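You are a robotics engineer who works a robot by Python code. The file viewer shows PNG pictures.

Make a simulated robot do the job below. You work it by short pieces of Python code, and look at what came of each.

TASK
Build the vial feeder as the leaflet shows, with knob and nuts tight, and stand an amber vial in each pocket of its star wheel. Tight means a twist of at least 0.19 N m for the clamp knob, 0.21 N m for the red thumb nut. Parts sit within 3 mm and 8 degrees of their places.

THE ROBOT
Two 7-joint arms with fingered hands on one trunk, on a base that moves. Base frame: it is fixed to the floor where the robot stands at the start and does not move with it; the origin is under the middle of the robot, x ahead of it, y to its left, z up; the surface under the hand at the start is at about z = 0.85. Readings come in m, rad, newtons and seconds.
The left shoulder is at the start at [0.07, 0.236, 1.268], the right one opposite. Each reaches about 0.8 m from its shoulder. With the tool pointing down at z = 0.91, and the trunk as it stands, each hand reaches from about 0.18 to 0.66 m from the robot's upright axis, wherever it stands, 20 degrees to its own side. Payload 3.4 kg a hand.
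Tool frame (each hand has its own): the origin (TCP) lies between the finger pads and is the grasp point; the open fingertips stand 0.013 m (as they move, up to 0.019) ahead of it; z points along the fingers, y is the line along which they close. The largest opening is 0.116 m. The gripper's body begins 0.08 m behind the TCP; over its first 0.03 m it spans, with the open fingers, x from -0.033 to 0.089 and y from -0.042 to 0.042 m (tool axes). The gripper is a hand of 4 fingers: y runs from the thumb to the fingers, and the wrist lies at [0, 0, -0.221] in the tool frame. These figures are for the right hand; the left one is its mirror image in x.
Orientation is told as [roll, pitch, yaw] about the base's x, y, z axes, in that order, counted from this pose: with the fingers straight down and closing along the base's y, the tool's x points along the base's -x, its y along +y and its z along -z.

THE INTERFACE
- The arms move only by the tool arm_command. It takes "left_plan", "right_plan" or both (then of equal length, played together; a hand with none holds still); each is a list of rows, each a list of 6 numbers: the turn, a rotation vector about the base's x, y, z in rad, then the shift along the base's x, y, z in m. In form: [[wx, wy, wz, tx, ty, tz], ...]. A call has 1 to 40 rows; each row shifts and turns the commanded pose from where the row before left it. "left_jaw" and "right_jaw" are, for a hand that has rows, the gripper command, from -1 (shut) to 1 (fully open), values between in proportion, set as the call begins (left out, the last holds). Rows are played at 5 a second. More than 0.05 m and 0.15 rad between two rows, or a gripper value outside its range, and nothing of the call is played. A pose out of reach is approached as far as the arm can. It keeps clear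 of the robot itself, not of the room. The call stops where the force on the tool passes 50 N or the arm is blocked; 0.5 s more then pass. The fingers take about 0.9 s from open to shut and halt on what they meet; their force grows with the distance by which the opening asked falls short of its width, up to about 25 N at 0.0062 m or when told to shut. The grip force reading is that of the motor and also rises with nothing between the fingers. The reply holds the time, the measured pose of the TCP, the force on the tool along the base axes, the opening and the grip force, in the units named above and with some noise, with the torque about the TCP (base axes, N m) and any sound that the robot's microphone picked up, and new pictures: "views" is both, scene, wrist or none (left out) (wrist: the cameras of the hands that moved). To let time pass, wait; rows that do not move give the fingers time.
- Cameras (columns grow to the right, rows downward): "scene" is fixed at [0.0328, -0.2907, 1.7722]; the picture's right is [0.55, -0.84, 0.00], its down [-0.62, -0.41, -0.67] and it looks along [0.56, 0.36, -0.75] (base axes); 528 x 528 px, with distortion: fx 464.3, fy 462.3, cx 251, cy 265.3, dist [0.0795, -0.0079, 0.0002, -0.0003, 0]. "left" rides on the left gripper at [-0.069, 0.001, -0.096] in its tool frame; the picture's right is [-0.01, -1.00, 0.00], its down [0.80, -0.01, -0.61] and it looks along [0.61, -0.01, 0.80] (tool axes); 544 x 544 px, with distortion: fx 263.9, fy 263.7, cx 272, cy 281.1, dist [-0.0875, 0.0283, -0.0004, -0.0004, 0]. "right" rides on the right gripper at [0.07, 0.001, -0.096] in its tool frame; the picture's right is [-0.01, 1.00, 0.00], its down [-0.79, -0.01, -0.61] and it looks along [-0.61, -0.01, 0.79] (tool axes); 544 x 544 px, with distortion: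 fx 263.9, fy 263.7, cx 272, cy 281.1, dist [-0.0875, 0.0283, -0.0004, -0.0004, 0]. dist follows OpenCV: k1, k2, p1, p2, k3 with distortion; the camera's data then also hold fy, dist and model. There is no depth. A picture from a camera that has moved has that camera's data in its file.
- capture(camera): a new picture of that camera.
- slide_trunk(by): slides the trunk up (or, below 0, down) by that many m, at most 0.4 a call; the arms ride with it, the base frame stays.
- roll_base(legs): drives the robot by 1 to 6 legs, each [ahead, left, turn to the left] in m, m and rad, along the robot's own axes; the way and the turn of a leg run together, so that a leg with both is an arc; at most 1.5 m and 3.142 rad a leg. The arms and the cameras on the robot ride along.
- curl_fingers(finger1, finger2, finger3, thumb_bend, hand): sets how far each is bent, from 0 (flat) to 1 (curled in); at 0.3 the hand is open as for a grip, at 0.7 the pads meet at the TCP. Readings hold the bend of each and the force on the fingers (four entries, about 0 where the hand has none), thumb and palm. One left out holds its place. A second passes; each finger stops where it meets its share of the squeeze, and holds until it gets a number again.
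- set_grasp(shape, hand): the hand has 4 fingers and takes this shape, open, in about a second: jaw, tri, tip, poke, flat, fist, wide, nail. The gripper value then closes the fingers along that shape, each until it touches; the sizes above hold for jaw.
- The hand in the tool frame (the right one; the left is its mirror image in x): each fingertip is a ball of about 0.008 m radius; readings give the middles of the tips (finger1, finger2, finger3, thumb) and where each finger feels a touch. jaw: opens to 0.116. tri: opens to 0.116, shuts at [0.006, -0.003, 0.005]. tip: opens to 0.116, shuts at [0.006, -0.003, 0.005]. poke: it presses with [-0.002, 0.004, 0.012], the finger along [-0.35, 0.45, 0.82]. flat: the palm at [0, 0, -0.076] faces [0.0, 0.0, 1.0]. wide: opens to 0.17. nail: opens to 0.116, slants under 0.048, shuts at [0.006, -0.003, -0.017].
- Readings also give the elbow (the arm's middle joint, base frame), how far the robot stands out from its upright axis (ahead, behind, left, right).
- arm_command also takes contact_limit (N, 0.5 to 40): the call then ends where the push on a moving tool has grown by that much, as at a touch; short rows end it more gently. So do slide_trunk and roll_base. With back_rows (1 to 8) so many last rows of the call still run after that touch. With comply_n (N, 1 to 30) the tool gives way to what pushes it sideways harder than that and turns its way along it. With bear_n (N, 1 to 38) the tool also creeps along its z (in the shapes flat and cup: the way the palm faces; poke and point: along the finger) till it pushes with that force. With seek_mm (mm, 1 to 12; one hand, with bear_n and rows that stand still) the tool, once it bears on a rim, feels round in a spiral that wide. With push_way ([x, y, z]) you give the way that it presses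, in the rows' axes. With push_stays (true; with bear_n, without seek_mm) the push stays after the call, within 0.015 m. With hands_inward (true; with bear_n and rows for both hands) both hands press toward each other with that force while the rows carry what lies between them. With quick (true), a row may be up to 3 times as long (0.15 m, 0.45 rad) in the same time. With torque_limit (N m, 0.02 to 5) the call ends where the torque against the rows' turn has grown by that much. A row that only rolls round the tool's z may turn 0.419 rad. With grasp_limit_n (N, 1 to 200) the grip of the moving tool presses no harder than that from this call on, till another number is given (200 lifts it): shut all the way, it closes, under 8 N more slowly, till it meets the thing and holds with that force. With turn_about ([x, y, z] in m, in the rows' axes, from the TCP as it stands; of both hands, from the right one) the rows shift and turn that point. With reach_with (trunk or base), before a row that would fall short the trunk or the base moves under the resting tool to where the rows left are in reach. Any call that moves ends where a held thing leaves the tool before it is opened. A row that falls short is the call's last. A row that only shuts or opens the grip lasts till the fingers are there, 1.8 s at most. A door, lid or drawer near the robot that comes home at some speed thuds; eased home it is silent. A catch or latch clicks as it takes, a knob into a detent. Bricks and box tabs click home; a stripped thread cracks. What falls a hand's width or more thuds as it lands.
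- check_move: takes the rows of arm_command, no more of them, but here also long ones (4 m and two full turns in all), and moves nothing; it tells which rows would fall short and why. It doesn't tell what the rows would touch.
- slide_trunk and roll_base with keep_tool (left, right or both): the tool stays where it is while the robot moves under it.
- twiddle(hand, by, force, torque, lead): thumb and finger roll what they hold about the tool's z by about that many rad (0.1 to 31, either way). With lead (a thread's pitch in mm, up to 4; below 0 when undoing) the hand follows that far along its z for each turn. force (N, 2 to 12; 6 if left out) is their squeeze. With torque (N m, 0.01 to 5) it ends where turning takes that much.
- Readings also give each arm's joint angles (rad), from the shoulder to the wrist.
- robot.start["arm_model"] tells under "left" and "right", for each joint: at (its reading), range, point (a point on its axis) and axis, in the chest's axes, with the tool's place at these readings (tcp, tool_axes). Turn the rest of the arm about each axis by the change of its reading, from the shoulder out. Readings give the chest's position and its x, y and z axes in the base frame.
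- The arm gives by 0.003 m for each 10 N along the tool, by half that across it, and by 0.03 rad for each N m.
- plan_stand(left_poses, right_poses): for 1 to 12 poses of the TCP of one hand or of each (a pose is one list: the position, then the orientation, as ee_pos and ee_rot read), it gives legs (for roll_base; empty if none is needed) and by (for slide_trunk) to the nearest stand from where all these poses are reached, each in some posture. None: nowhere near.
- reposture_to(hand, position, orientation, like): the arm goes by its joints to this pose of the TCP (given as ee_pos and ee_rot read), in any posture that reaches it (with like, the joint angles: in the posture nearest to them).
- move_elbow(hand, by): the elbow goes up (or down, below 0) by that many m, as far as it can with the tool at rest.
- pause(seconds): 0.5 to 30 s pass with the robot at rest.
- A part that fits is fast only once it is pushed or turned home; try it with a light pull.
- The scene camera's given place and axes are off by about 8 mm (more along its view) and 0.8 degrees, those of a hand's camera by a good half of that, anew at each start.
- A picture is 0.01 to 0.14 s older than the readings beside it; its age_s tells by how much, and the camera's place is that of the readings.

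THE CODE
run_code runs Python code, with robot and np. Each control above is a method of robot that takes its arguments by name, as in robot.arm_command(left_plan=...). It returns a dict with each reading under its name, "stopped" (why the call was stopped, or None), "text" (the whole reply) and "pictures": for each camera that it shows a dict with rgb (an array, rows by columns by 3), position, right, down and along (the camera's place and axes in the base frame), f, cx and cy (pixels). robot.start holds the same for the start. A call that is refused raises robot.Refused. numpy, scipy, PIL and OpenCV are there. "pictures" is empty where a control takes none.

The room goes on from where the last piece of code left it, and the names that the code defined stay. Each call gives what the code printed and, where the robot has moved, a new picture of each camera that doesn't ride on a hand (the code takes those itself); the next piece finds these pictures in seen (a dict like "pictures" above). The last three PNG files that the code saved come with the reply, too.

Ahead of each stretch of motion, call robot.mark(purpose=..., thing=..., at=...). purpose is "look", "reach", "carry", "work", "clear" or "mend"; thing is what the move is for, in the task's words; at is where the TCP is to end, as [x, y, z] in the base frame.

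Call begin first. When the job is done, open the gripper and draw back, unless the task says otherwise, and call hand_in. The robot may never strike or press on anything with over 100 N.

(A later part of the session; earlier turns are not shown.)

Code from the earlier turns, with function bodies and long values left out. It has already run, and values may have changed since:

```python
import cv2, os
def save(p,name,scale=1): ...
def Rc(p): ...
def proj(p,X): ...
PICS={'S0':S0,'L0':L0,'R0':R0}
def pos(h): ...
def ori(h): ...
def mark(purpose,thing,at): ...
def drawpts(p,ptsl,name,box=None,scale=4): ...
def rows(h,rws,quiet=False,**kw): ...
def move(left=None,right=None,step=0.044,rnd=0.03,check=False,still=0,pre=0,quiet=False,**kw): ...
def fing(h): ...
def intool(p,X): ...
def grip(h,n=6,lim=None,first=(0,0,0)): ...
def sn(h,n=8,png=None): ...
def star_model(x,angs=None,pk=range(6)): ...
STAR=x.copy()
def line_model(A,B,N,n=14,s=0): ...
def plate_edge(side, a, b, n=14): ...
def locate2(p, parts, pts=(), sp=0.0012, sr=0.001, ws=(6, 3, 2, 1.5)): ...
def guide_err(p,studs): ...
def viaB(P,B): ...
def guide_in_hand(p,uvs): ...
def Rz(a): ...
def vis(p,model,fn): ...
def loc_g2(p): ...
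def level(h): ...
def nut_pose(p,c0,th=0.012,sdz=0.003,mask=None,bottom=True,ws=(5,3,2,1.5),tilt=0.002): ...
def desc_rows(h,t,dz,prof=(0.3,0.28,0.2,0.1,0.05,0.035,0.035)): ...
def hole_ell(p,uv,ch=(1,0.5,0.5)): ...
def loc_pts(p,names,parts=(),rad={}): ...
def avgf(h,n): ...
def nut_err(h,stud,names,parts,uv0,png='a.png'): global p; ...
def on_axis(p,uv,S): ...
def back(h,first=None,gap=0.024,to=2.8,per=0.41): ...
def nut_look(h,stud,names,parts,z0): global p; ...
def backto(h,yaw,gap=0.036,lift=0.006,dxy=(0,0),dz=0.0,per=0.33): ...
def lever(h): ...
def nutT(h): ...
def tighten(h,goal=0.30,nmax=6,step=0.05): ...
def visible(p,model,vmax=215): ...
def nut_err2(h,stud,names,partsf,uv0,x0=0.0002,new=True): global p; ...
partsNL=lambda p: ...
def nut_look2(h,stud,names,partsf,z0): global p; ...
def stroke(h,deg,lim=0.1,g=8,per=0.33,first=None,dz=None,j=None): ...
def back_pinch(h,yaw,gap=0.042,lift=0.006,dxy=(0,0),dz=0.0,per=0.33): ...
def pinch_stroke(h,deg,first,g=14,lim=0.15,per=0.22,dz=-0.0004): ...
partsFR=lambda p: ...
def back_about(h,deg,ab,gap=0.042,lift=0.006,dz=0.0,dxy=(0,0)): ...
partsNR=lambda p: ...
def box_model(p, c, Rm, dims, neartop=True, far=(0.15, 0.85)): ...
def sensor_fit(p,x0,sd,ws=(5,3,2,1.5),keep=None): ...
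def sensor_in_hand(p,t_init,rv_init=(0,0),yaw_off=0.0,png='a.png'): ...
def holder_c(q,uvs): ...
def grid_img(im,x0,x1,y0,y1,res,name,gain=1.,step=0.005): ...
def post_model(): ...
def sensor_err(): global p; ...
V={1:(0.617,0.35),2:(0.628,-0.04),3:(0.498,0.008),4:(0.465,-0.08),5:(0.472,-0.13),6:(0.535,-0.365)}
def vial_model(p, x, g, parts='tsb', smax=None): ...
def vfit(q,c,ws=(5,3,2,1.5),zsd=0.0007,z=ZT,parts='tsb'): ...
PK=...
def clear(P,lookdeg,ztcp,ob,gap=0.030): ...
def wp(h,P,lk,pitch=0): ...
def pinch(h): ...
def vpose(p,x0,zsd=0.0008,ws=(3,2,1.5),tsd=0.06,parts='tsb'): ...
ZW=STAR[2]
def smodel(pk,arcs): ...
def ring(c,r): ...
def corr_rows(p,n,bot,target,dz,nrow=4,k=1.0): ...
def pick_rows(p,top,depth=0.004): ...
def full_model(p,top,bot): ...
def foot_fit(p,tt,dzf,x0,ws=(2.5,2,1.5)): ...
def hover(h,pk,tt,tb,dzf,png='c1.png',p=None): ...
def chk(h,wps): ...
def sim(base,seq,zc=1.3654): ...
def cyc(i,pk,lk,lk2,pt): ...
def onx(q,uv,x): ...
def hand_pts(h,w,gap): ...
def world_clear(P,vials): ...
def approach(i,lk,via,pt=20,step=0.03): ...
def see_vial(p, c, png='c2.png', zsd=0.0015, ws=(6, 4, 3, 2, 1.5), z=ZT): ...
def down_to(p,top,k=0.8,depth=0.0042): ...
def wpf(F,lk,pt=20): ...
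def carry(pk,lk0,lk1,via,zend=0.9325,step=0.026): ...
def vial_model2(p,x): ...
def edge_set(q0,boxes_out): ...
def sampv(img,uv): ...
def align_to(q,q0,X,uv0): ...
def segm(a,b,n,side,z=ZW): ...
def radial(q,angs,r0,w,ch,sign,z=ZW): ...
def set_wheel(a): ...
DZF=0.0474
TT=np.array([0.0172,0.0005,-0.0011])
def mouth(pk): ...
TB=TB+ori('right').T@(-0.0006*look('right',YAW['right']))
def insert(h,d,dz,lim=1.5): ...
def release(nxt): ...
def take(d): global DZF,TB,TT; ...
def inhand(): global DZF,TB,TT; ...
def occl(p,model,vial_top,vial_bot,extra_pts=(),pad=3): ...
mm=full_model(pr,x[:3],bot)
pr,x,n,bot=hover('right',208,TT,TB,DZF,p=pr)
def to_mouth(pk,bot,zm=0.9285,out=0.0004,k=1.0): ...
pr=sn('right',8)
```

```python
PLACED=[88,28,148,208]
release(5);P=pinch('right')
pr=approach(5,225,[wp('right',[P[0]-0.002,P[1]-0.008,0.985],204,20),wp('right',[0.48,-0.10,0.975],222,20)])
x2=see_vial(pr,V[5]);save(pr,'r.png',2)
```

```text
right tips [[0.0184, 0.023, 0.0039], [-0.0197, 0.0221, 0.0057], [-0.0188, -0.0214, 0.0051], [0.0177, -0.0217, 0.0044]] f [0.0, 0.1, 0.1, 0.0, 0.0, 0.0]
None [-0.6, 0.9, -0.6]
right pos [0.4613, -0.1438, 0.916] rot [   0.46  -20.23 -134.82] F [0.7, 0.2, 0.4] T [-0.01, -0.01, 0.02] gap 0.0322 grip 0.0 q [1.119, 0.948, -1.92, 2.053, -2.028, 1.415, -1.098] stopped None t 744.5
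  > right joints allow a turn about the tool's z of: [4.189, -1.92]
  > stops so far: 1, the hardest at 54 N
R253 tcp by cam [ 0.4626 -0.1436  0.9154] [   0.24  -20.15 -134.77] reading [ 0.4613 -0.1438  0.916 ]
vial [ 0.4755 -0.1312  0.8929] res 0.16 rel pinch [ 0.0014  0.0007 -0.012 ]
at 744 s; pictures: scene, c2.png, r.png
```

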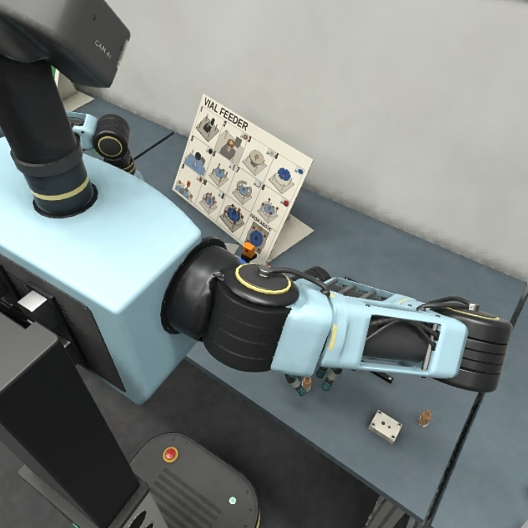

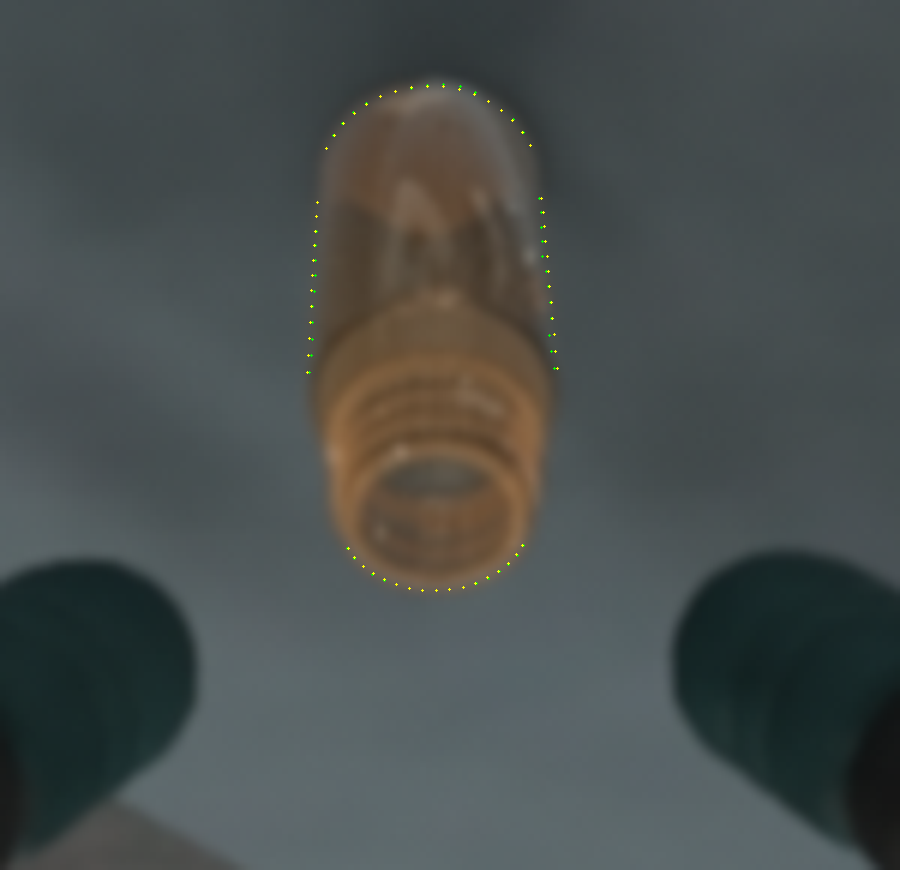

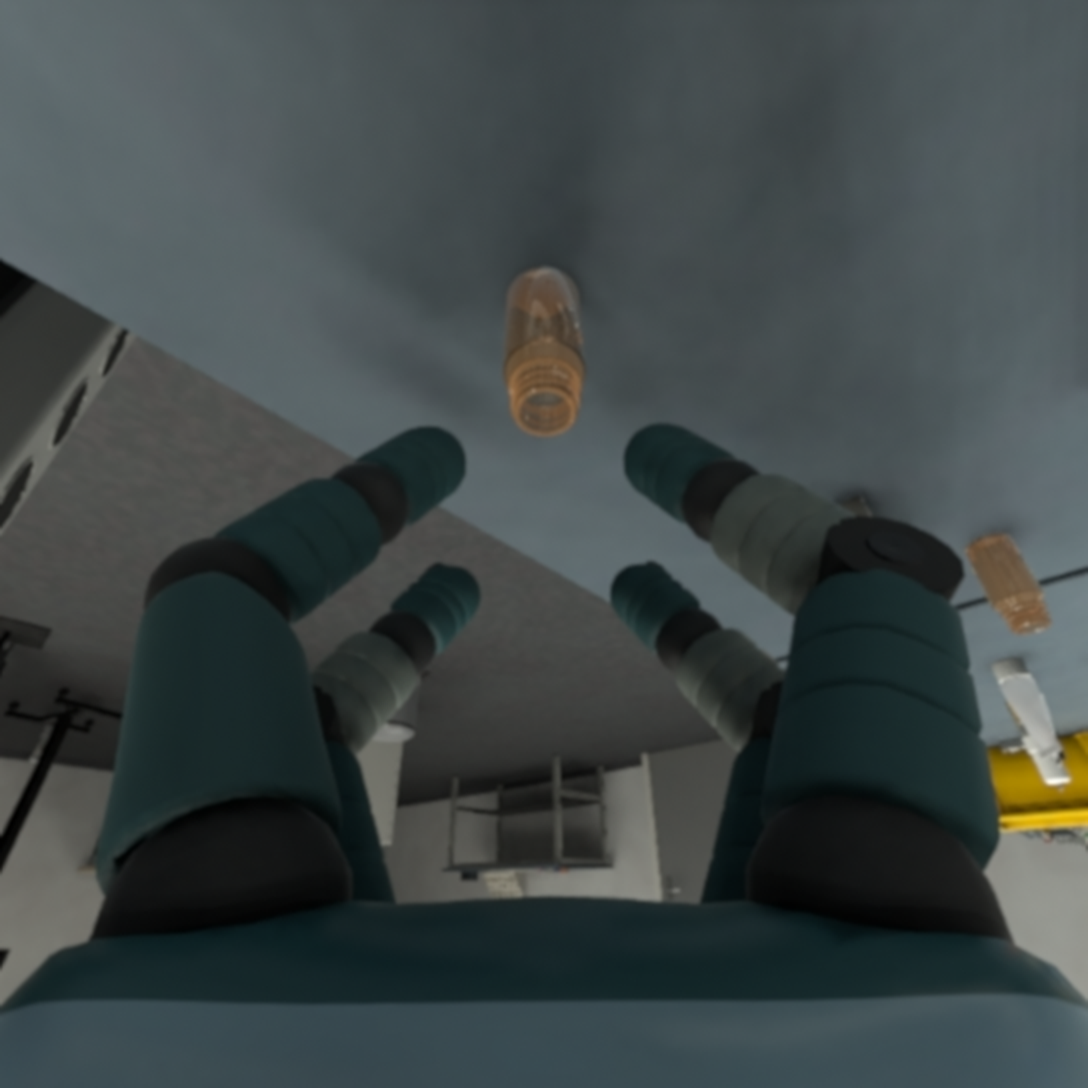

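```python
x6,E,e,M=vfit(pr,V[6],ws=(5,3,2,1.5),z=0.894);print('V6',x6,e)
pr,x2,d=down_to(pr,x2)
```

```text
V6 [ 0.5419 -0.3645  0.8932] 0.23620900769359843
pick [ 0.0014  0.0015 -0.0162]
right pos [0.4626, -0.1409, 0.9012] rot [   0.46  -20.23 -134.82] F [0.3, -0.2, 0.6] T [0.03, 0.03, -0.01] gap 0.0244 grip 0.0 q [1.091, 0.911, -1.927, 1.997, -2.042, 1.388, -1.101] stopped None t 745.6
  > right joints allow a turn about the tool's z of: [4.189, -1.92]
  > stops so far: 1, the hardest at 54 N
R254 tcp by cam [ 0.4632 -0.1409  0.9008] [   0.3   -20.22 -134.9 ] reading [ 0.4626 -0.1409  0.9012]
vial [ 0.4739 -0.1319  0.8937] res 0.16 left to go [-0.0008 -0.0018 -0.0008]
at 746 s; pictures: scene, c2.png
```

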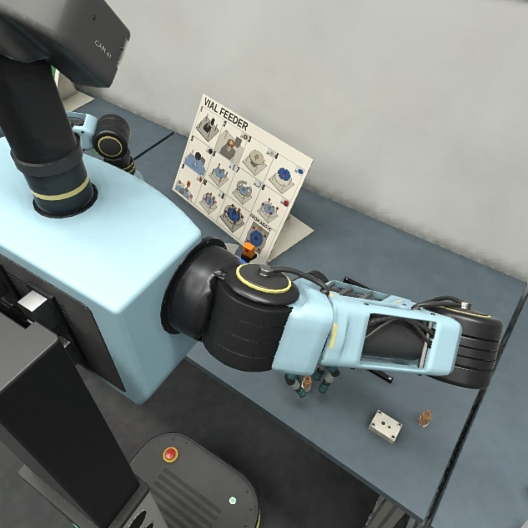

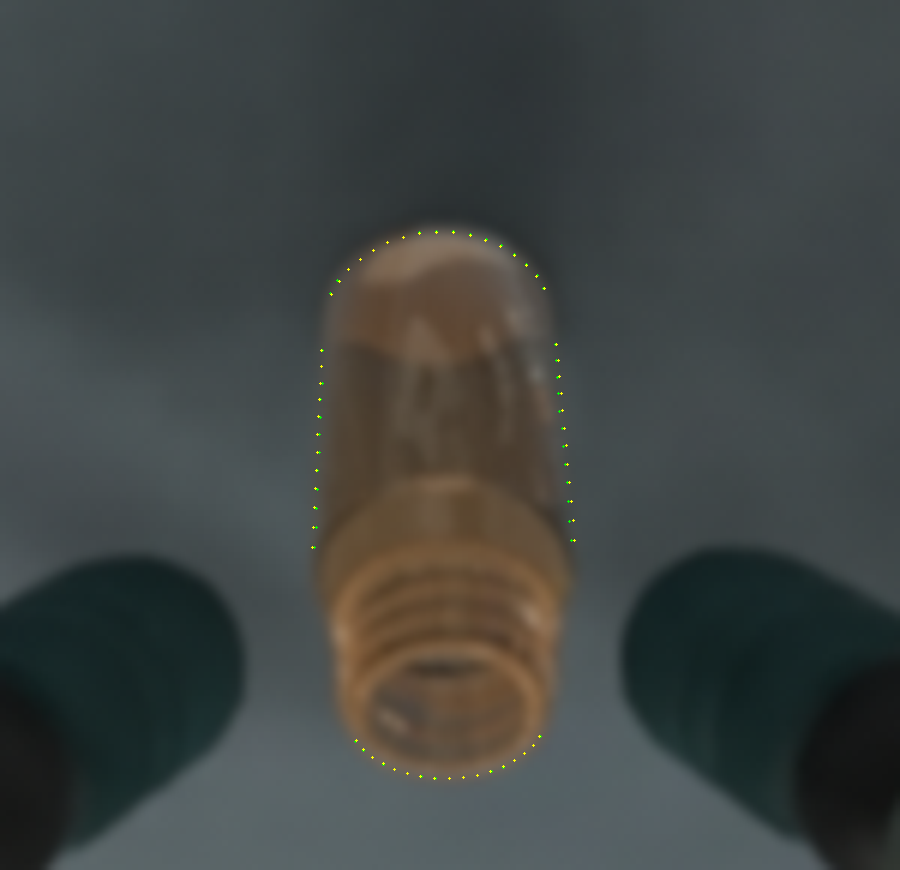

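```python
d2=d*[0.75,0.75,1.0]
mark('reach','amber vial',pos('right')+d2)
r=grip('right',n=7,lim=5,first=tuple(d2));print(r.get('right_touch'))
pr=inhand()
```

```text
right pos [0.4633, -0.1414, 0.8994] rot [   0.29  -20.17 -134.76] F [-0.5, 0.4, -0.2] T [-0.03, 0.0, -0.05] gap 0.0067 grip 5.0 q [1.089, 0.915, -1.927, 1.993, -2.044, 1.384, -1.107] stopped None t 747.3
  > right joints allow a turn about the tool's z of: [4.189, -1.92]
  > stops so far: 1, the hardest at 54 N
right tips [[0.0194, 0.0128, 0.0054], [-0.019, 0.0059, 0.0034], [-0.0192, -0.0061, 0.004], [0.018, -0.0115, 0.0045]] f [4.4, 0.1, 0.0, 0.1, 4.4, 0.0]
[[0.018, 0.0068, 0.0048], None, None, [0.0191, -0.0066, 0.0056]]
R255 tcp by cam [ 0.4641 -0.143   0.9005] [   0.35  -20.15 -134.89] reading [ 0.4633 -0.1414  0.8994]
tilt [-0.2518  0.3929] 0.15 TT [ 0.0163  0.0001 -0.0005] TB [0.031  0.0002 0.0397] DZF 0.04796682358487947 axis at pinch [0.0179 0.0002 0.004 ]
at 747 s; pictures: scene, c2.png
```

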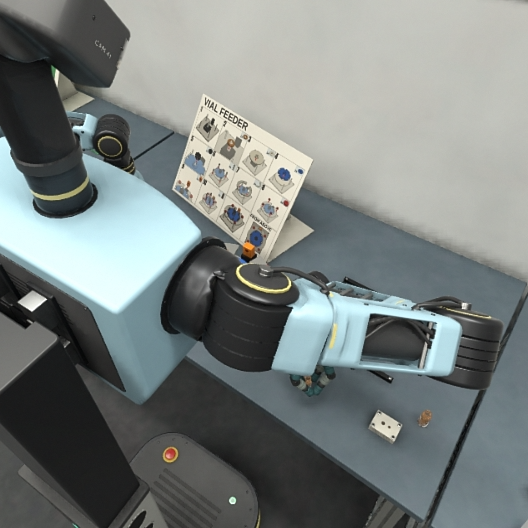

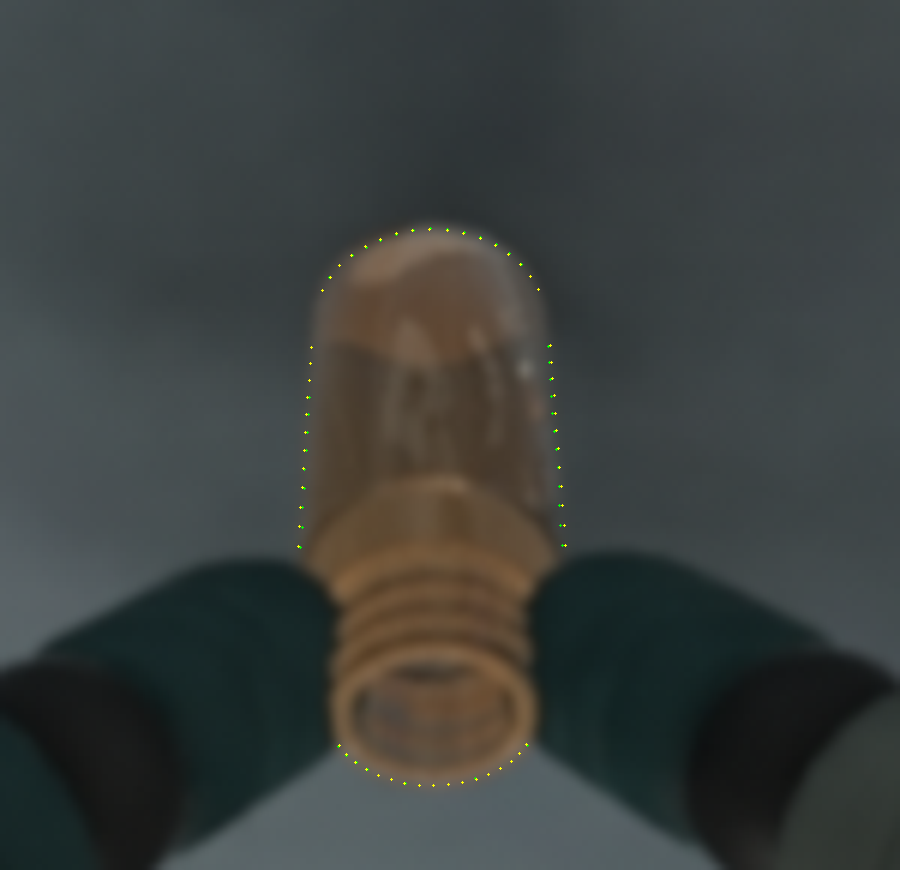

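```python
aim=carry(268,225,255,[wpf([0.49,-0.095,0.915],230),wpf([0.535,0.0,0.952],244),wpf([0.566,0.075,0.953],253)])
pr,x,n,bot=hover('right',268,TT,TB,DZF)
mm=full_model(pr,x[:3],bot);drawpts(pr,[proj(pr,mm[0])],'r.png',None,2)
```

```text
right pos [0.5681, 0.0761, 0.9809] rot [  -0.06  -20.05 -105.25] F [-0.1, -0.1, -0.9] T [0.0, 0.0, 0.0] gap 0.0062 grip 5.3 q [1.269, 0.129, -1.784, 1.501, -1.812, 1.655, -1.429] stopped None t 750.8
  > right joints allow a turn about the tool's z of: [4.538, -1.571]
  > stops so far: 1, the hardest at 54 N
right tips [[0.0194, 0.0128, 0.0054], [-0.019, 0.0059, 0.0034], [-0.0192, -0.0061, 0.004], [0.018, -0.0115, 0.0045]] f [4.7, 0.0, 0.1, 0.0, 4.8, 0.1]
aim [0.5687 0.0757 0.9804]
R256 tcp by cam [0.5685 0.0757 0.982 ] [  -0.21  -20.09 -105.26] reading [0.5681 0.0761 0.9809]
locate2 [-0.25 -0.72  0.45 -0.19  0.34  2.65] n 61 res 0.13 [] tcp [0.5684 0.0749 0.9825]
top [0.5729 0.0897 0.9773] tilt [ 0.3557 -1.1447] res 0.25 tool bot [0.0317 0.0001 0.0395] | foot [0.5727 0.0905 0.9346] err [0.0003 0.0001]
at 751 s; pictures: scene, c1.png, r.png
```

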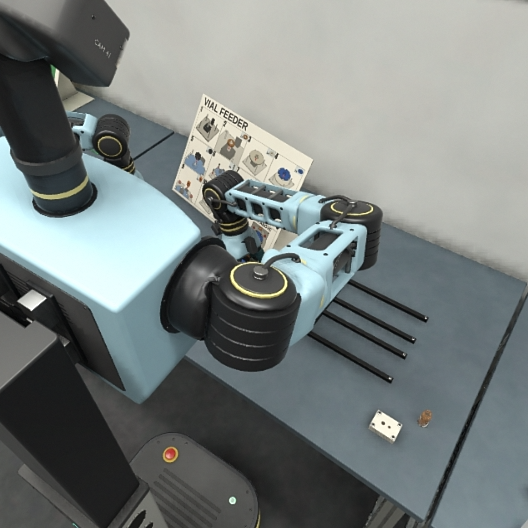

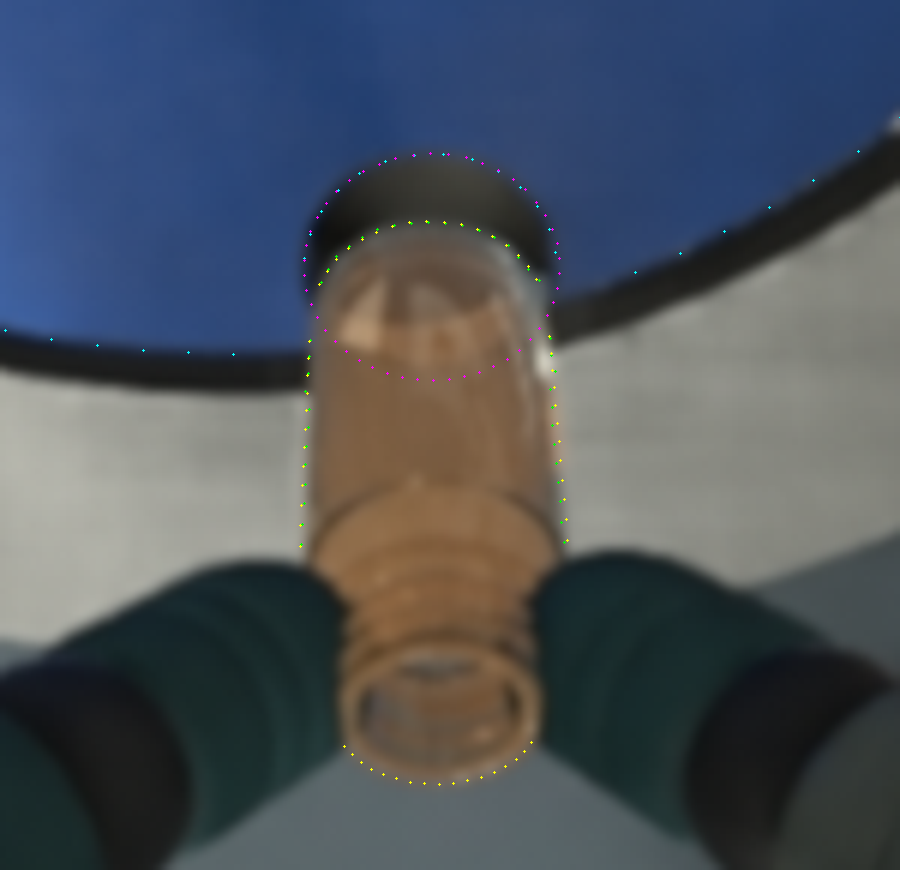

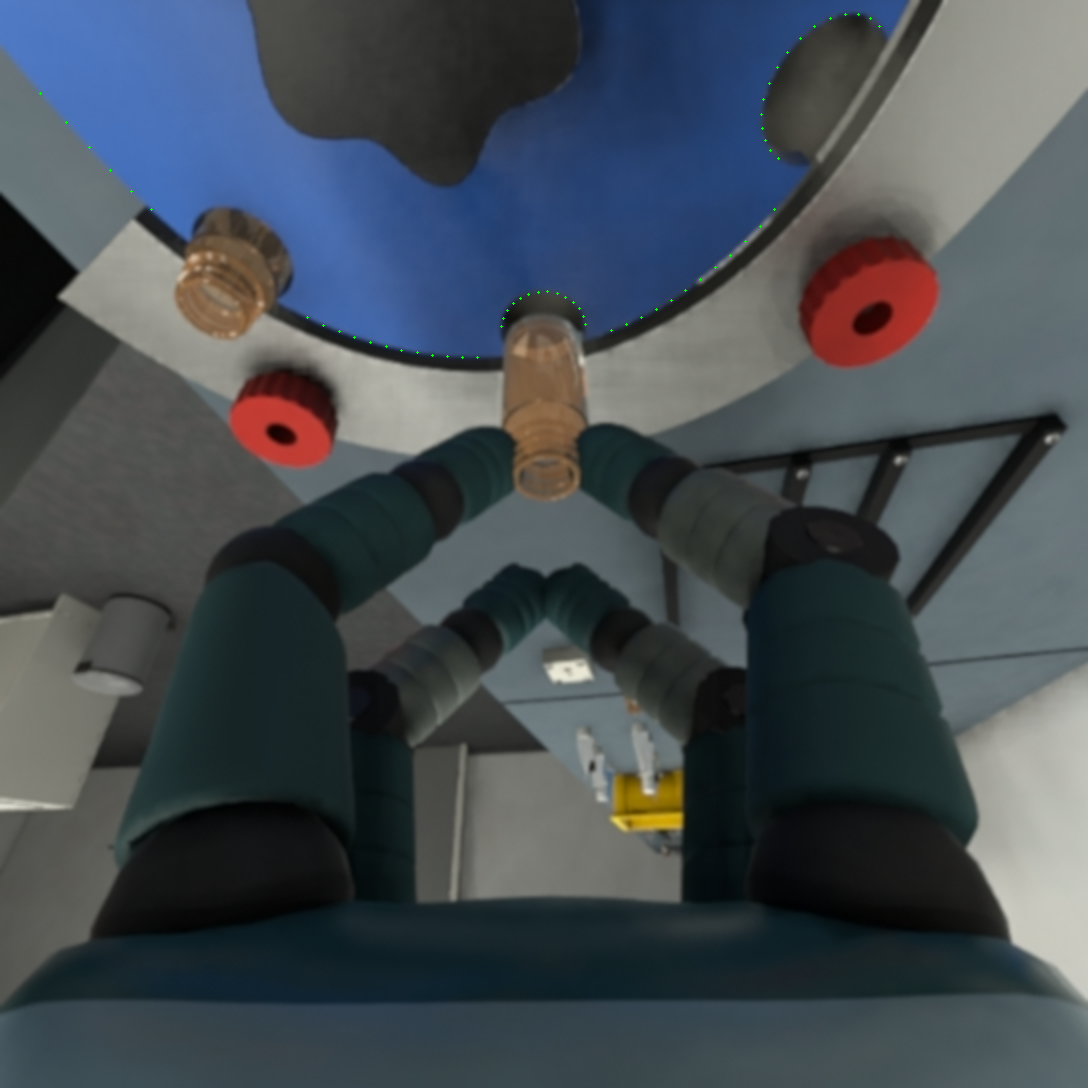

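```python
TB=intool(pr,bot)
pr,e=to_mouth(268,bot,out=0.0001,k=0.8)
```

```text
shift [ 0.0002 -0.    ] -0.006054040513353565
right pos [0.5688, 0.0739, 0.9738] rot [  -0.17  -20.   -105.42] F [-0.1, 0.0, -0.6] T [-0.05, 0.01, 0.0] gap 0.0062 grip 4.8 q [1.26, 0.127, -1.792, 1.487, -1.822, 1.641, -1.436] stopped None t 752.5
  > right joints allow a turn about the tool's z of: [4.538, -1.571]
  > stops so far: 1, the hardest at 54 N
right tips [[0.0194, 0.0128, 0.0054], [-0.019, 0.0059, 0.0034], [-0.0192, -0.0061, 0.004], [0.018, -0.0115, 0.0045]] f [4.8, 0.1, 0.0, 0.1, 4.7, 0.0]
R257 tcp by cam [0.5699 0.0742 0.975 ] [  -0.08  -20.07 -105.31] reading [0.5688 0.0739 0.9738]
locate2 [-0.5   0.63 -0.02  0.02  0.52  2.74] n 52 res 0.11 [] tcp [0.5696 0.0748 0.975 ]
foot [0.5739 0.0905 0.927 ] err [-0.001   0.0001] foot beyond centre along look -0.0001 right of centre 0.0010
at 752 s; pictures: scene, c1.png
```

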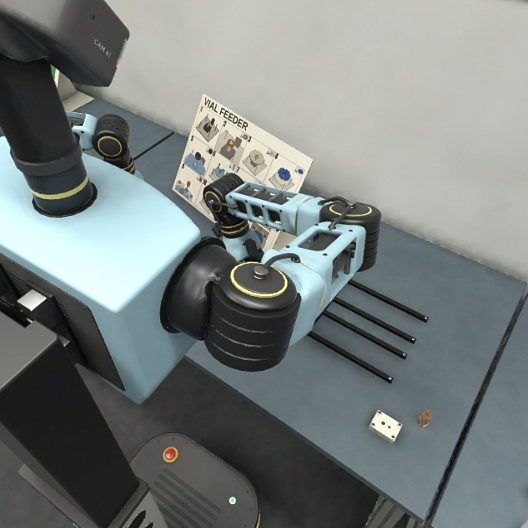

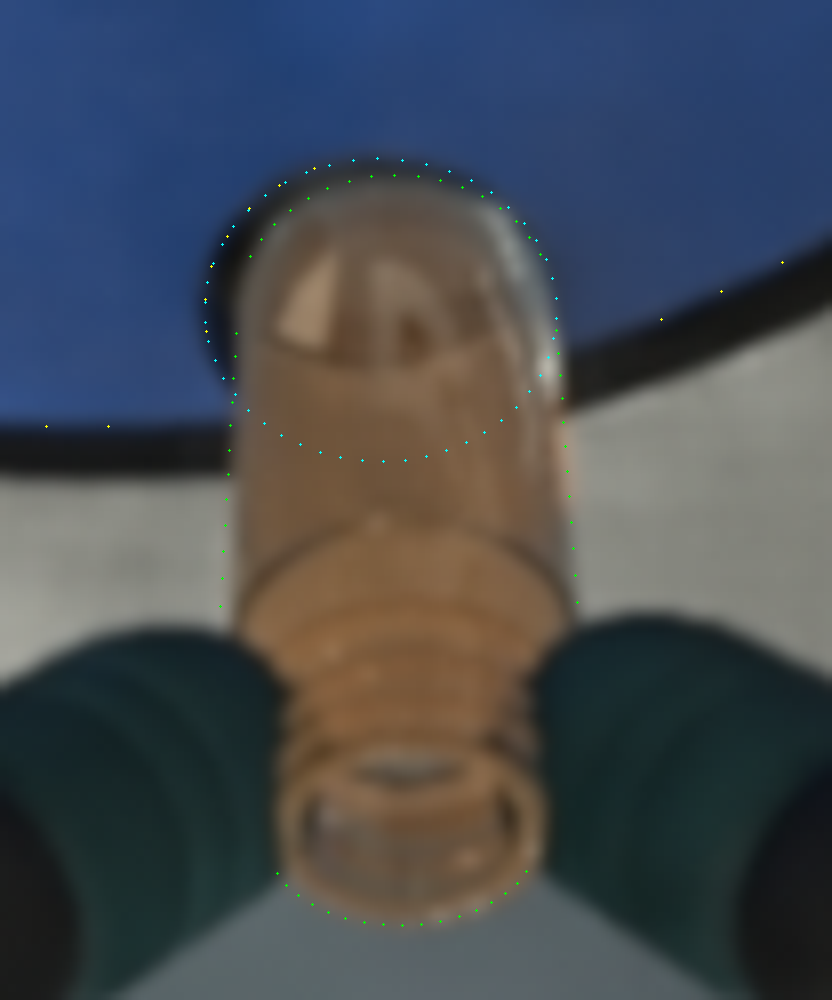

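```python
def insert(h,d,dz,lim=1.5):
    mark('carry','amber vial',pos(h)+[d[0],d[1],-dz]);z0=pos(h)[2]
    rest=dz-0.0055-0.002
    r=rows(h,[[d[0],d[1],0],[0,0,-0.001],[0,0,-0.002],[0,0,-0.0025]]+[[0,0,-rest/4]]*4+[[0,0,-0.002],[0,0,-0.0015],[0,0,-0.0008],[0,0,0]],contact_limit=lim);fing(h);print('went down',z0-pos(h)[2],'of',dz);return r
r=insert('right',(-0.0011,0.0003),0.0218)
pr=sn('right',8);drawpts(pr,[proj(pr,ring([*PK[268],ZW],0.011))],'c1.png',(200,120,350,265),6)
```

```text
right pos [0.5696, 0.0746, 0.9536] rot [  -0.17  -20.   -105.42] F [-0.6, -1.2, 1.0] T [0.05, 0.01, -0.01] gap 0.0062 grip 5.2 q [1.225, 0.11, -1.82, 1.438, -1.847, 1.599, -1.45] stopped stopped in row 12 (right hand): the force on the tool changed by as much as was asked; the commanded pose now lies on the row's line, as far along as the tool got t 755.3
  > right joints allow a turn about the tool's z of: [4.712, -1.571]
  > stops so far: 1, the hardest at 54 N
  > stopped in row 12 (right hand): the force on the tool changed by as much as was asked; the commanded pose now lies on the row's line, as far along as the tool got
right tips [[0.0194, 0.0128, 0.0054], [-0.019, 0.0059, 0.0034], [-0.0192, -0.0061, 0.004], [0.018, -0.0115, 0.0045]] f [4.8, 0.0, 0.1, 0.0, 5.1, 0.1]
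went down 0.020199999999999996 of 0.0218
R258 tcp by cam [0.5695 0.0747 0.9522] [  -0.08  -20.02 -105.37] reading [0.5696 0.0746 0.9536]
at 755 s; pictures: scene, c1.png
```

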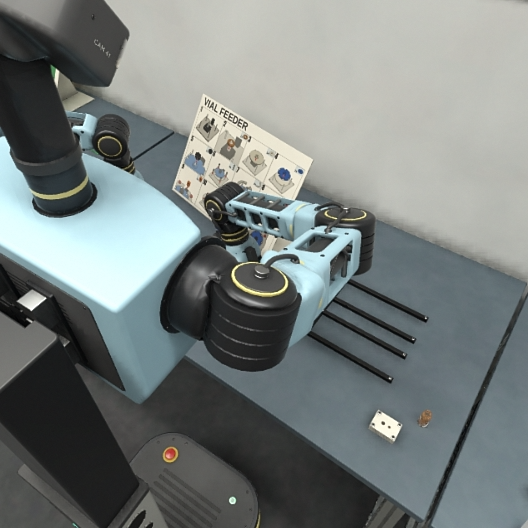

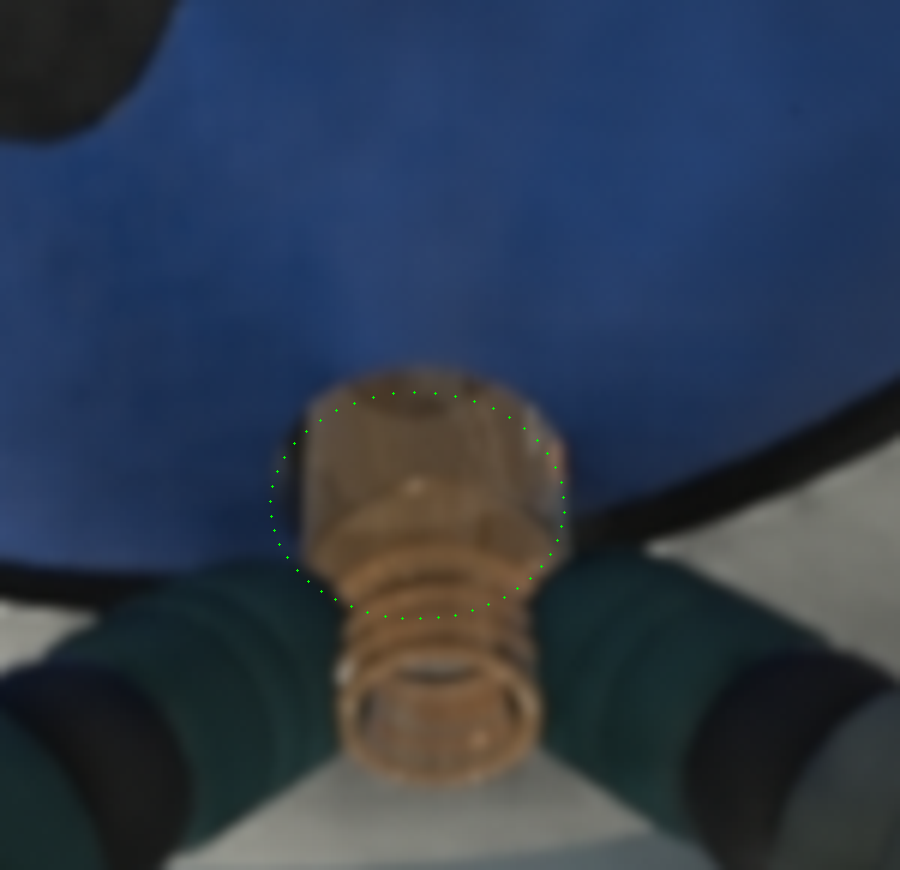

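```python
PLACED=[88,28,148,208,268];V[6]=(0.540,-0.363)
release(6);P=pinch('right')
pr=approach(6,262,[wp('right',[P[0]-0.001,P[1]-0.008,0.982],255,20),wp('right',[0.543,-0.32,0.968],261,20)],step=0.038)
x2=see_vial(pr,V[6]);save(pr,'r.png',2)
```

```text
right tips [[0.0188, 0.0213, 0.0041], [-0.019, 0.0211, 0.0041], [-0.0189, -0.0224, 0.004], [0.0183, -0.0211, 0.0036]] f [0.1, 0.0, 0.0, 0.1, 0.0, 0.0]
None [-0.3, -0.7, 0.2]
right pos [0.5393, -0.3813, 0.9148] rot [  0.11 -19.88 -98.03] F [0.1, 0.4, -0.4] T [-0.03, 0.03, 0.01] gap 0.0326 grip 0.0 q [1.258, 1.358, -2.014, 1.763, -2.138, 1.094, -2.302] stopped None t 762.2
  > right joints allow a turn about the tool's z of: [5.236, -0.698]
  > stops so far: 1, the hardest at 54 N
R259 tcp by cam [ 0.5404 -0.3806  0.9131] [  0.03 -19.81 -98.  ] reading [ 0.5393 -0.3813  0.9148]
vial [ 0.5412 -0.3619  0.8936] res 0.18 rel pinch [-0.0015  0.0024 -0.0091]
at 762 s; pictures: scene, c2.png, r.png
```

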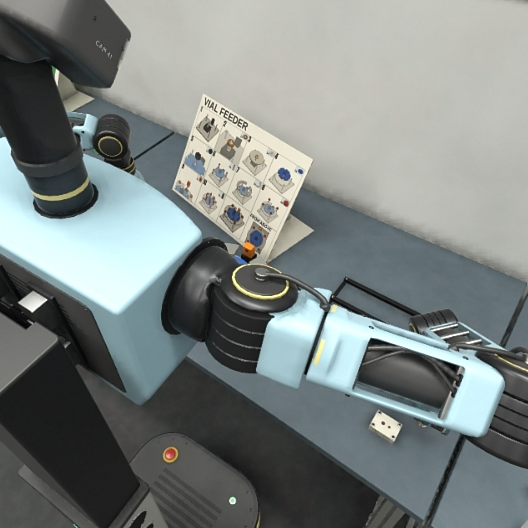

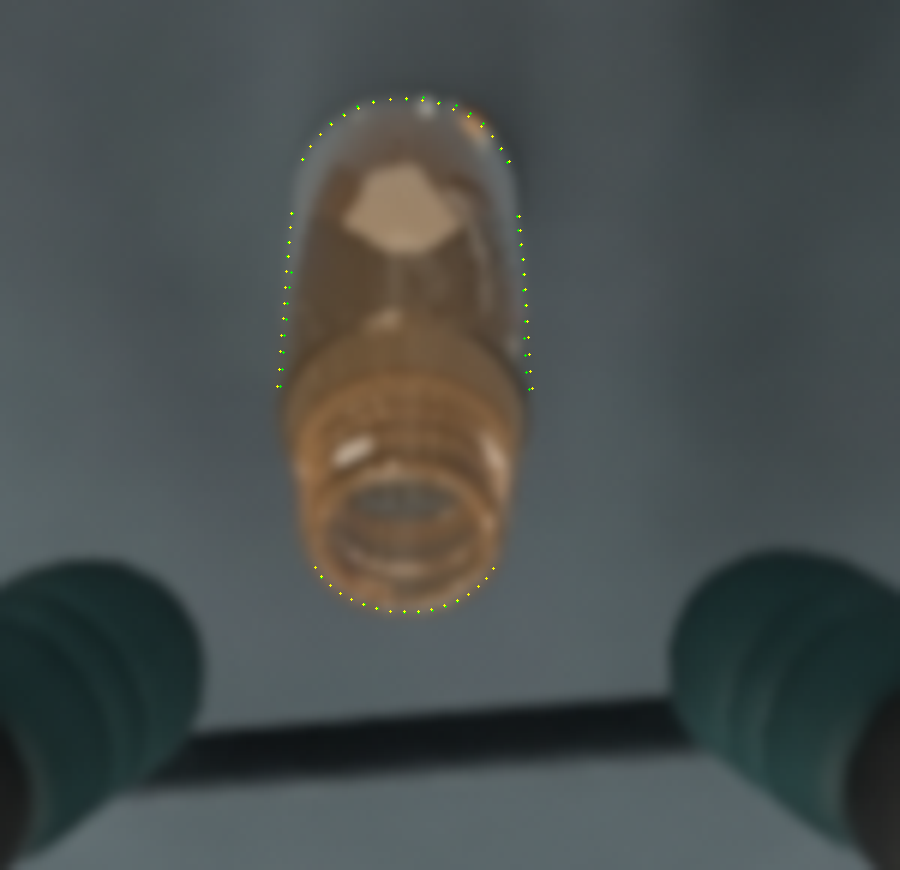

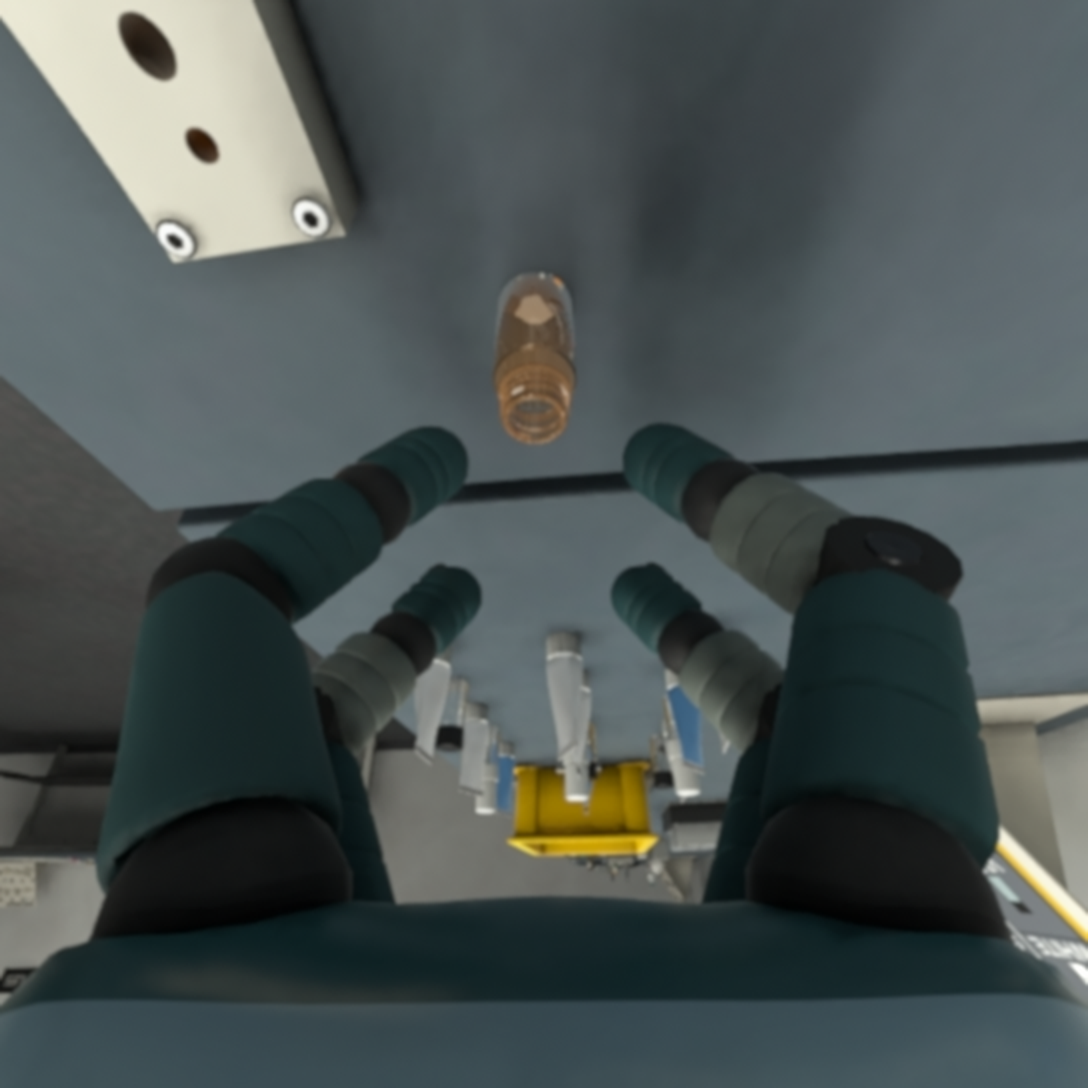

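```python
pr,x2,d=down_to(pr,x2-[0,0.0004,0.0006],k=0.7)
```

```text
pick [-0.0019  0.0027 -0.0139]
right pos [0.5394, -0.3775, 0.9021] rot [  0.   -20.   -97.98] F [-0.8, -1.1, -0.2] T [0.01, 0.02, -0.01] gap 0.0248 grip 0.1 q [1.297, 1.312, -2.101, 1.726, -2.135, 1.049, -2.271] stopped None t 763.3
  > right joints allow a turn about the tool's z of: [5.236, -0.698]
  > stops so far: 1, the hardest at 54 N
R260 tcp by cam [ 0.54   -0.379   0.9007] [  0.1  -19.84 -98.1 ] reading [ 0.5394 -0.3775  0.9021]
vial [ 0.5413 -0.3623  0.8944] res 0.13 left to go [-0.0015  0.0012 -0.0001]
at 763 s; pictures: scene, c2.png
```

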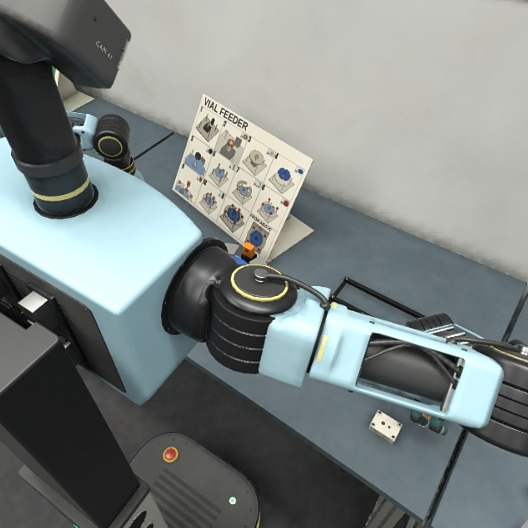

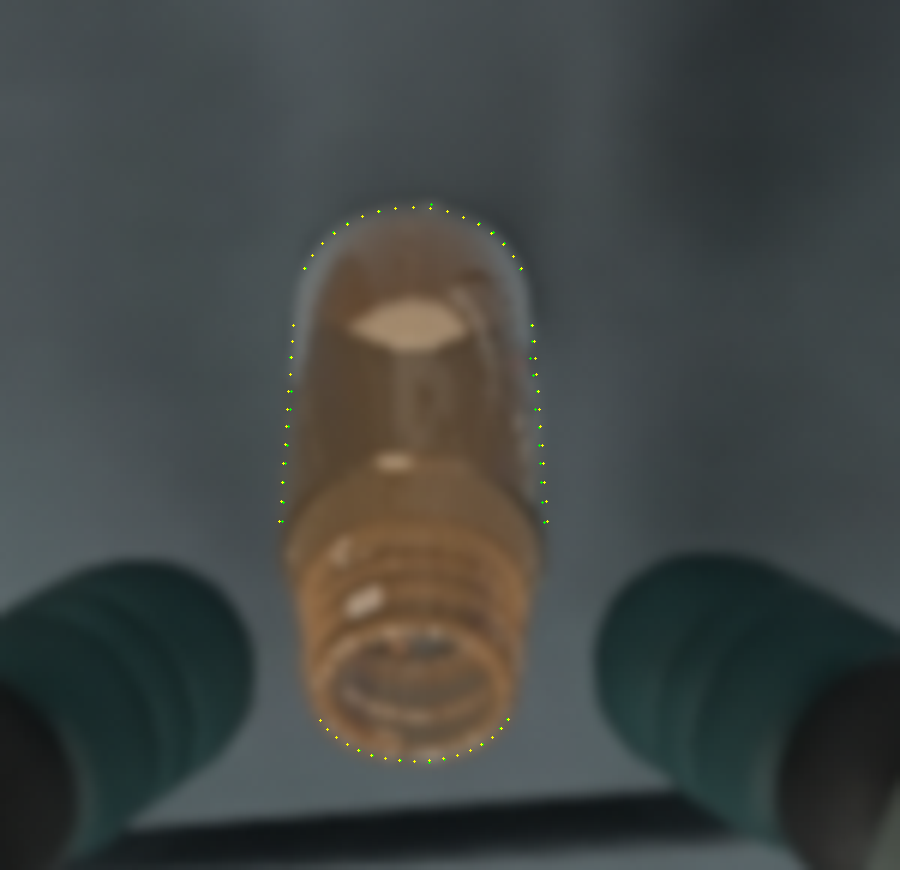

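```python
d2=np.array([-0.0013,0.0007,-0.0008])
mark('reach','amber vial',pos('right')+d2)
r=grip('right',n=7,lim=5,first=tuple(d2));print(r.get('right_touch'))
pr=inhand()
F=pos('right')+ori('right')@TB
for lk1 in (300,310,320):
    move(right=[wpf([F[0],F[1],F[2]+0.03],262),wpf([0.555,-0.28,0.915],267),wpf([0.61,0.0,0.960],lk1-12),wpf([0.632,0.105,0.958],lk1-2),wpf([*PK[328],0.946],lk1),wpf([*PK[328],0.905],lk1)],check=True,rnd=0.015,step=0.03)
    print(world_clear(hand_pts('right',wpf([*PK[328],0.905],lk1),0.028),[]))
```

```text
right pos [0.538, -0.3775, 0.9001] rot [  0.06 -19.88 -97.98] F [0.1, -0.3, 0.7] T [0.02, 0.03, 0.01] gap 0.0061 grip 5.2 q [1.295, 1.312, -2.103, 1.73, -2.138, 1.049, -2.264] stopped None t 764.8
  > right joints allow a turn about the tool's z of: [5.236, -0.698]
  > stops so far: 1, the hardest at 54 N
right tips [[0.0191, 0.0124, 0.0051], [-0.0193, 0.0067, 0.0039], [-0.0194, -0.0065, 0.0044], [0.0187, -0.0123, 0.005]] f [4.1, 0.0, 0.0, 0.0, 4.1, 0.0]
[[0.0196, 0.0069, 0.0051], None, None, [0.0178, -0.007, 0.0047]]
R261 tcp by cam [ 0.5395 -0.3788  0.8997] [  0.11 -19.94 -97.99] reading [ 0.538  -0.3775  0.9001]
tilt [ 0.7965 -0.0013] 0.17 TT [ 0.0163  0.0006 -0.0005] TB [ 0.0309 -0.0001  0.0397] DZF 0.047884450838163395 axis at pinch [0.018  0.0005 0.004 ]
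22 rows: every row is in reach
right fingertips at the last pose, as now bent (base frame): [[0.647, 0.132, 0.941], [0.66, 0.099, 0.955], [0.648, 0.092, 0.955], [0.626, 0.119, 0.941]]
sensor 5
22 rows: every row is in reach
right fingertips at the last pose, as now bent (base frame): [[0.646, 0.134, 0.941], [0.664, 0.103, 0.955], [0.654, 0.095, 0.955], [0.627, 0.117, 0.941]]
stFR 6
22 rows: every row is in reach
right fingertips at the last pose, as now bent (base frame): [[0.644, 0.135, 0.941], [0.667, 0.108, 0.955], [0.659, 0.098, 0.955], [0.629, 0.116, 0.942]]
stFR 6
at 765 s; pictures: scene, c2.png
```

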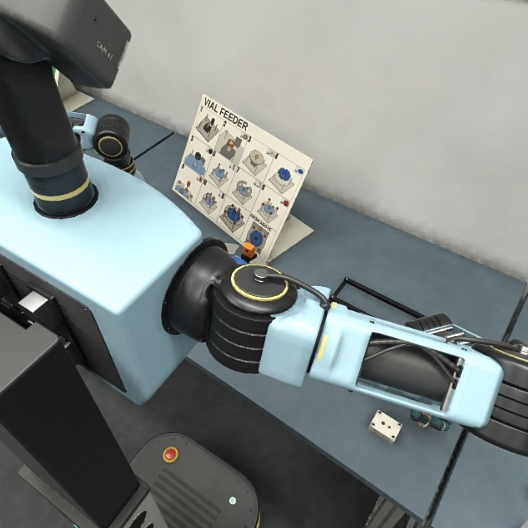

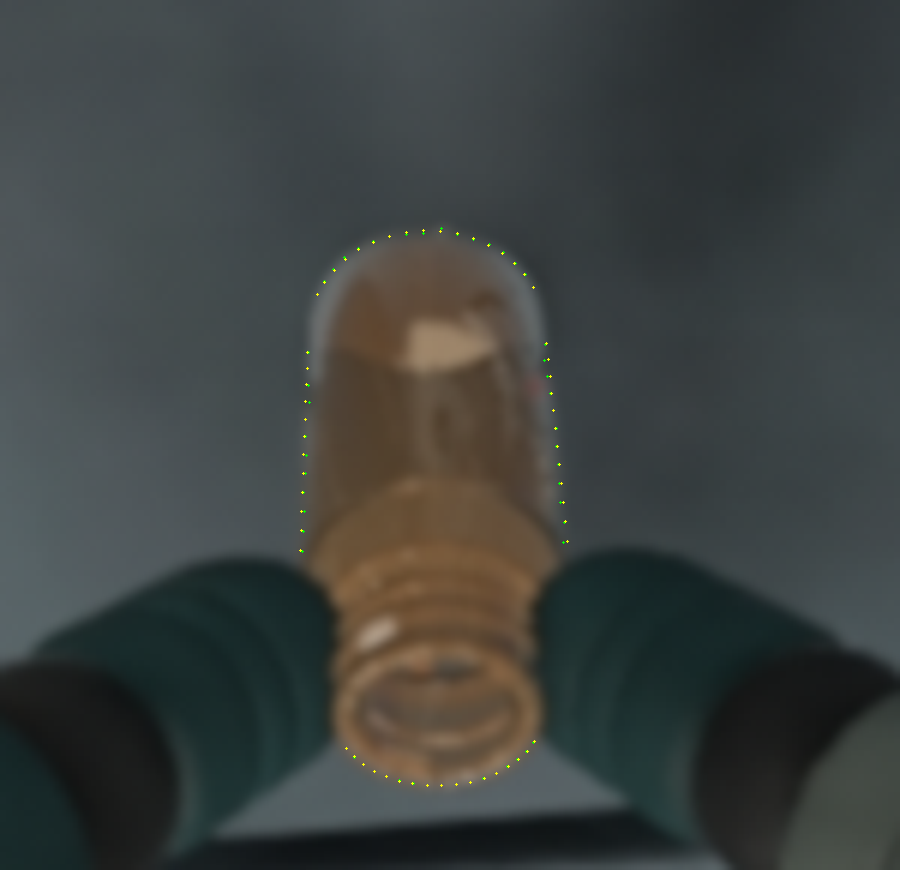

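```python
aim=carry(328,262,308,[wpf([0.555,-0.28,0.915],267),wpf([0.61,0.0,0.960],296),wpf([0.632,0.105,0.958],306)],step=0.032)
pr,x,n,bot=hover('right',328,TT,TB,DZF)
mm=full_model(pr,x[:3],bot);drawpts(pr,[proj(pr,mm[0])],'r.png',None,2)
```

```text
right pos [0.645, 0.1118, 0.9809] rot [ -0.11 -20.23 -51.74] F [-0.3, -0.3, 0.5] T [0.02, 0.0, 0.0] gap 0.0061 grip 5.0 q [1.344, 0.014, -1.873, 1.372, -1.998, 1.484, -2.327] stopped None t 770.0
  > right joints allow a turn about the tool's z of: [5.76, -0.698]
  > stops so far: 1, the hardest at 54 N
right tips [[0.0191, 0.0124, 0.0051], [-0.0197, 0.006, 0.0034], [-0.0194, -0.0065, 0.0044], [0.0187, -0.0123, 0.005]] f [4.7, 0.0, 0.0, 0.0, 4.8, 0.0]
aim [0.6459 0.1127 0.9804]
R262 tcp by cam [0.6478 0.1141 0.9813] [ -0.14 -20.08 -51.61] reading [0.645  0.1118 0.9809]
locate2 [-1.46 -2.02  0.05 -0.67  0.54  0.91] n 44 res 0.08 [] tcp [0.6464 0.1121 0.9814]
top [0.6361 0.1238 0.9763] tilt [-1.3742 -1.2406] res 0.18 tool bot [0.0311 0.0007 0.0396] | foot [0.6371 0.1247 0.9335] err [-0.0008  0.0001]
at 770 s; pictures: scene, c1.png, r.png
```

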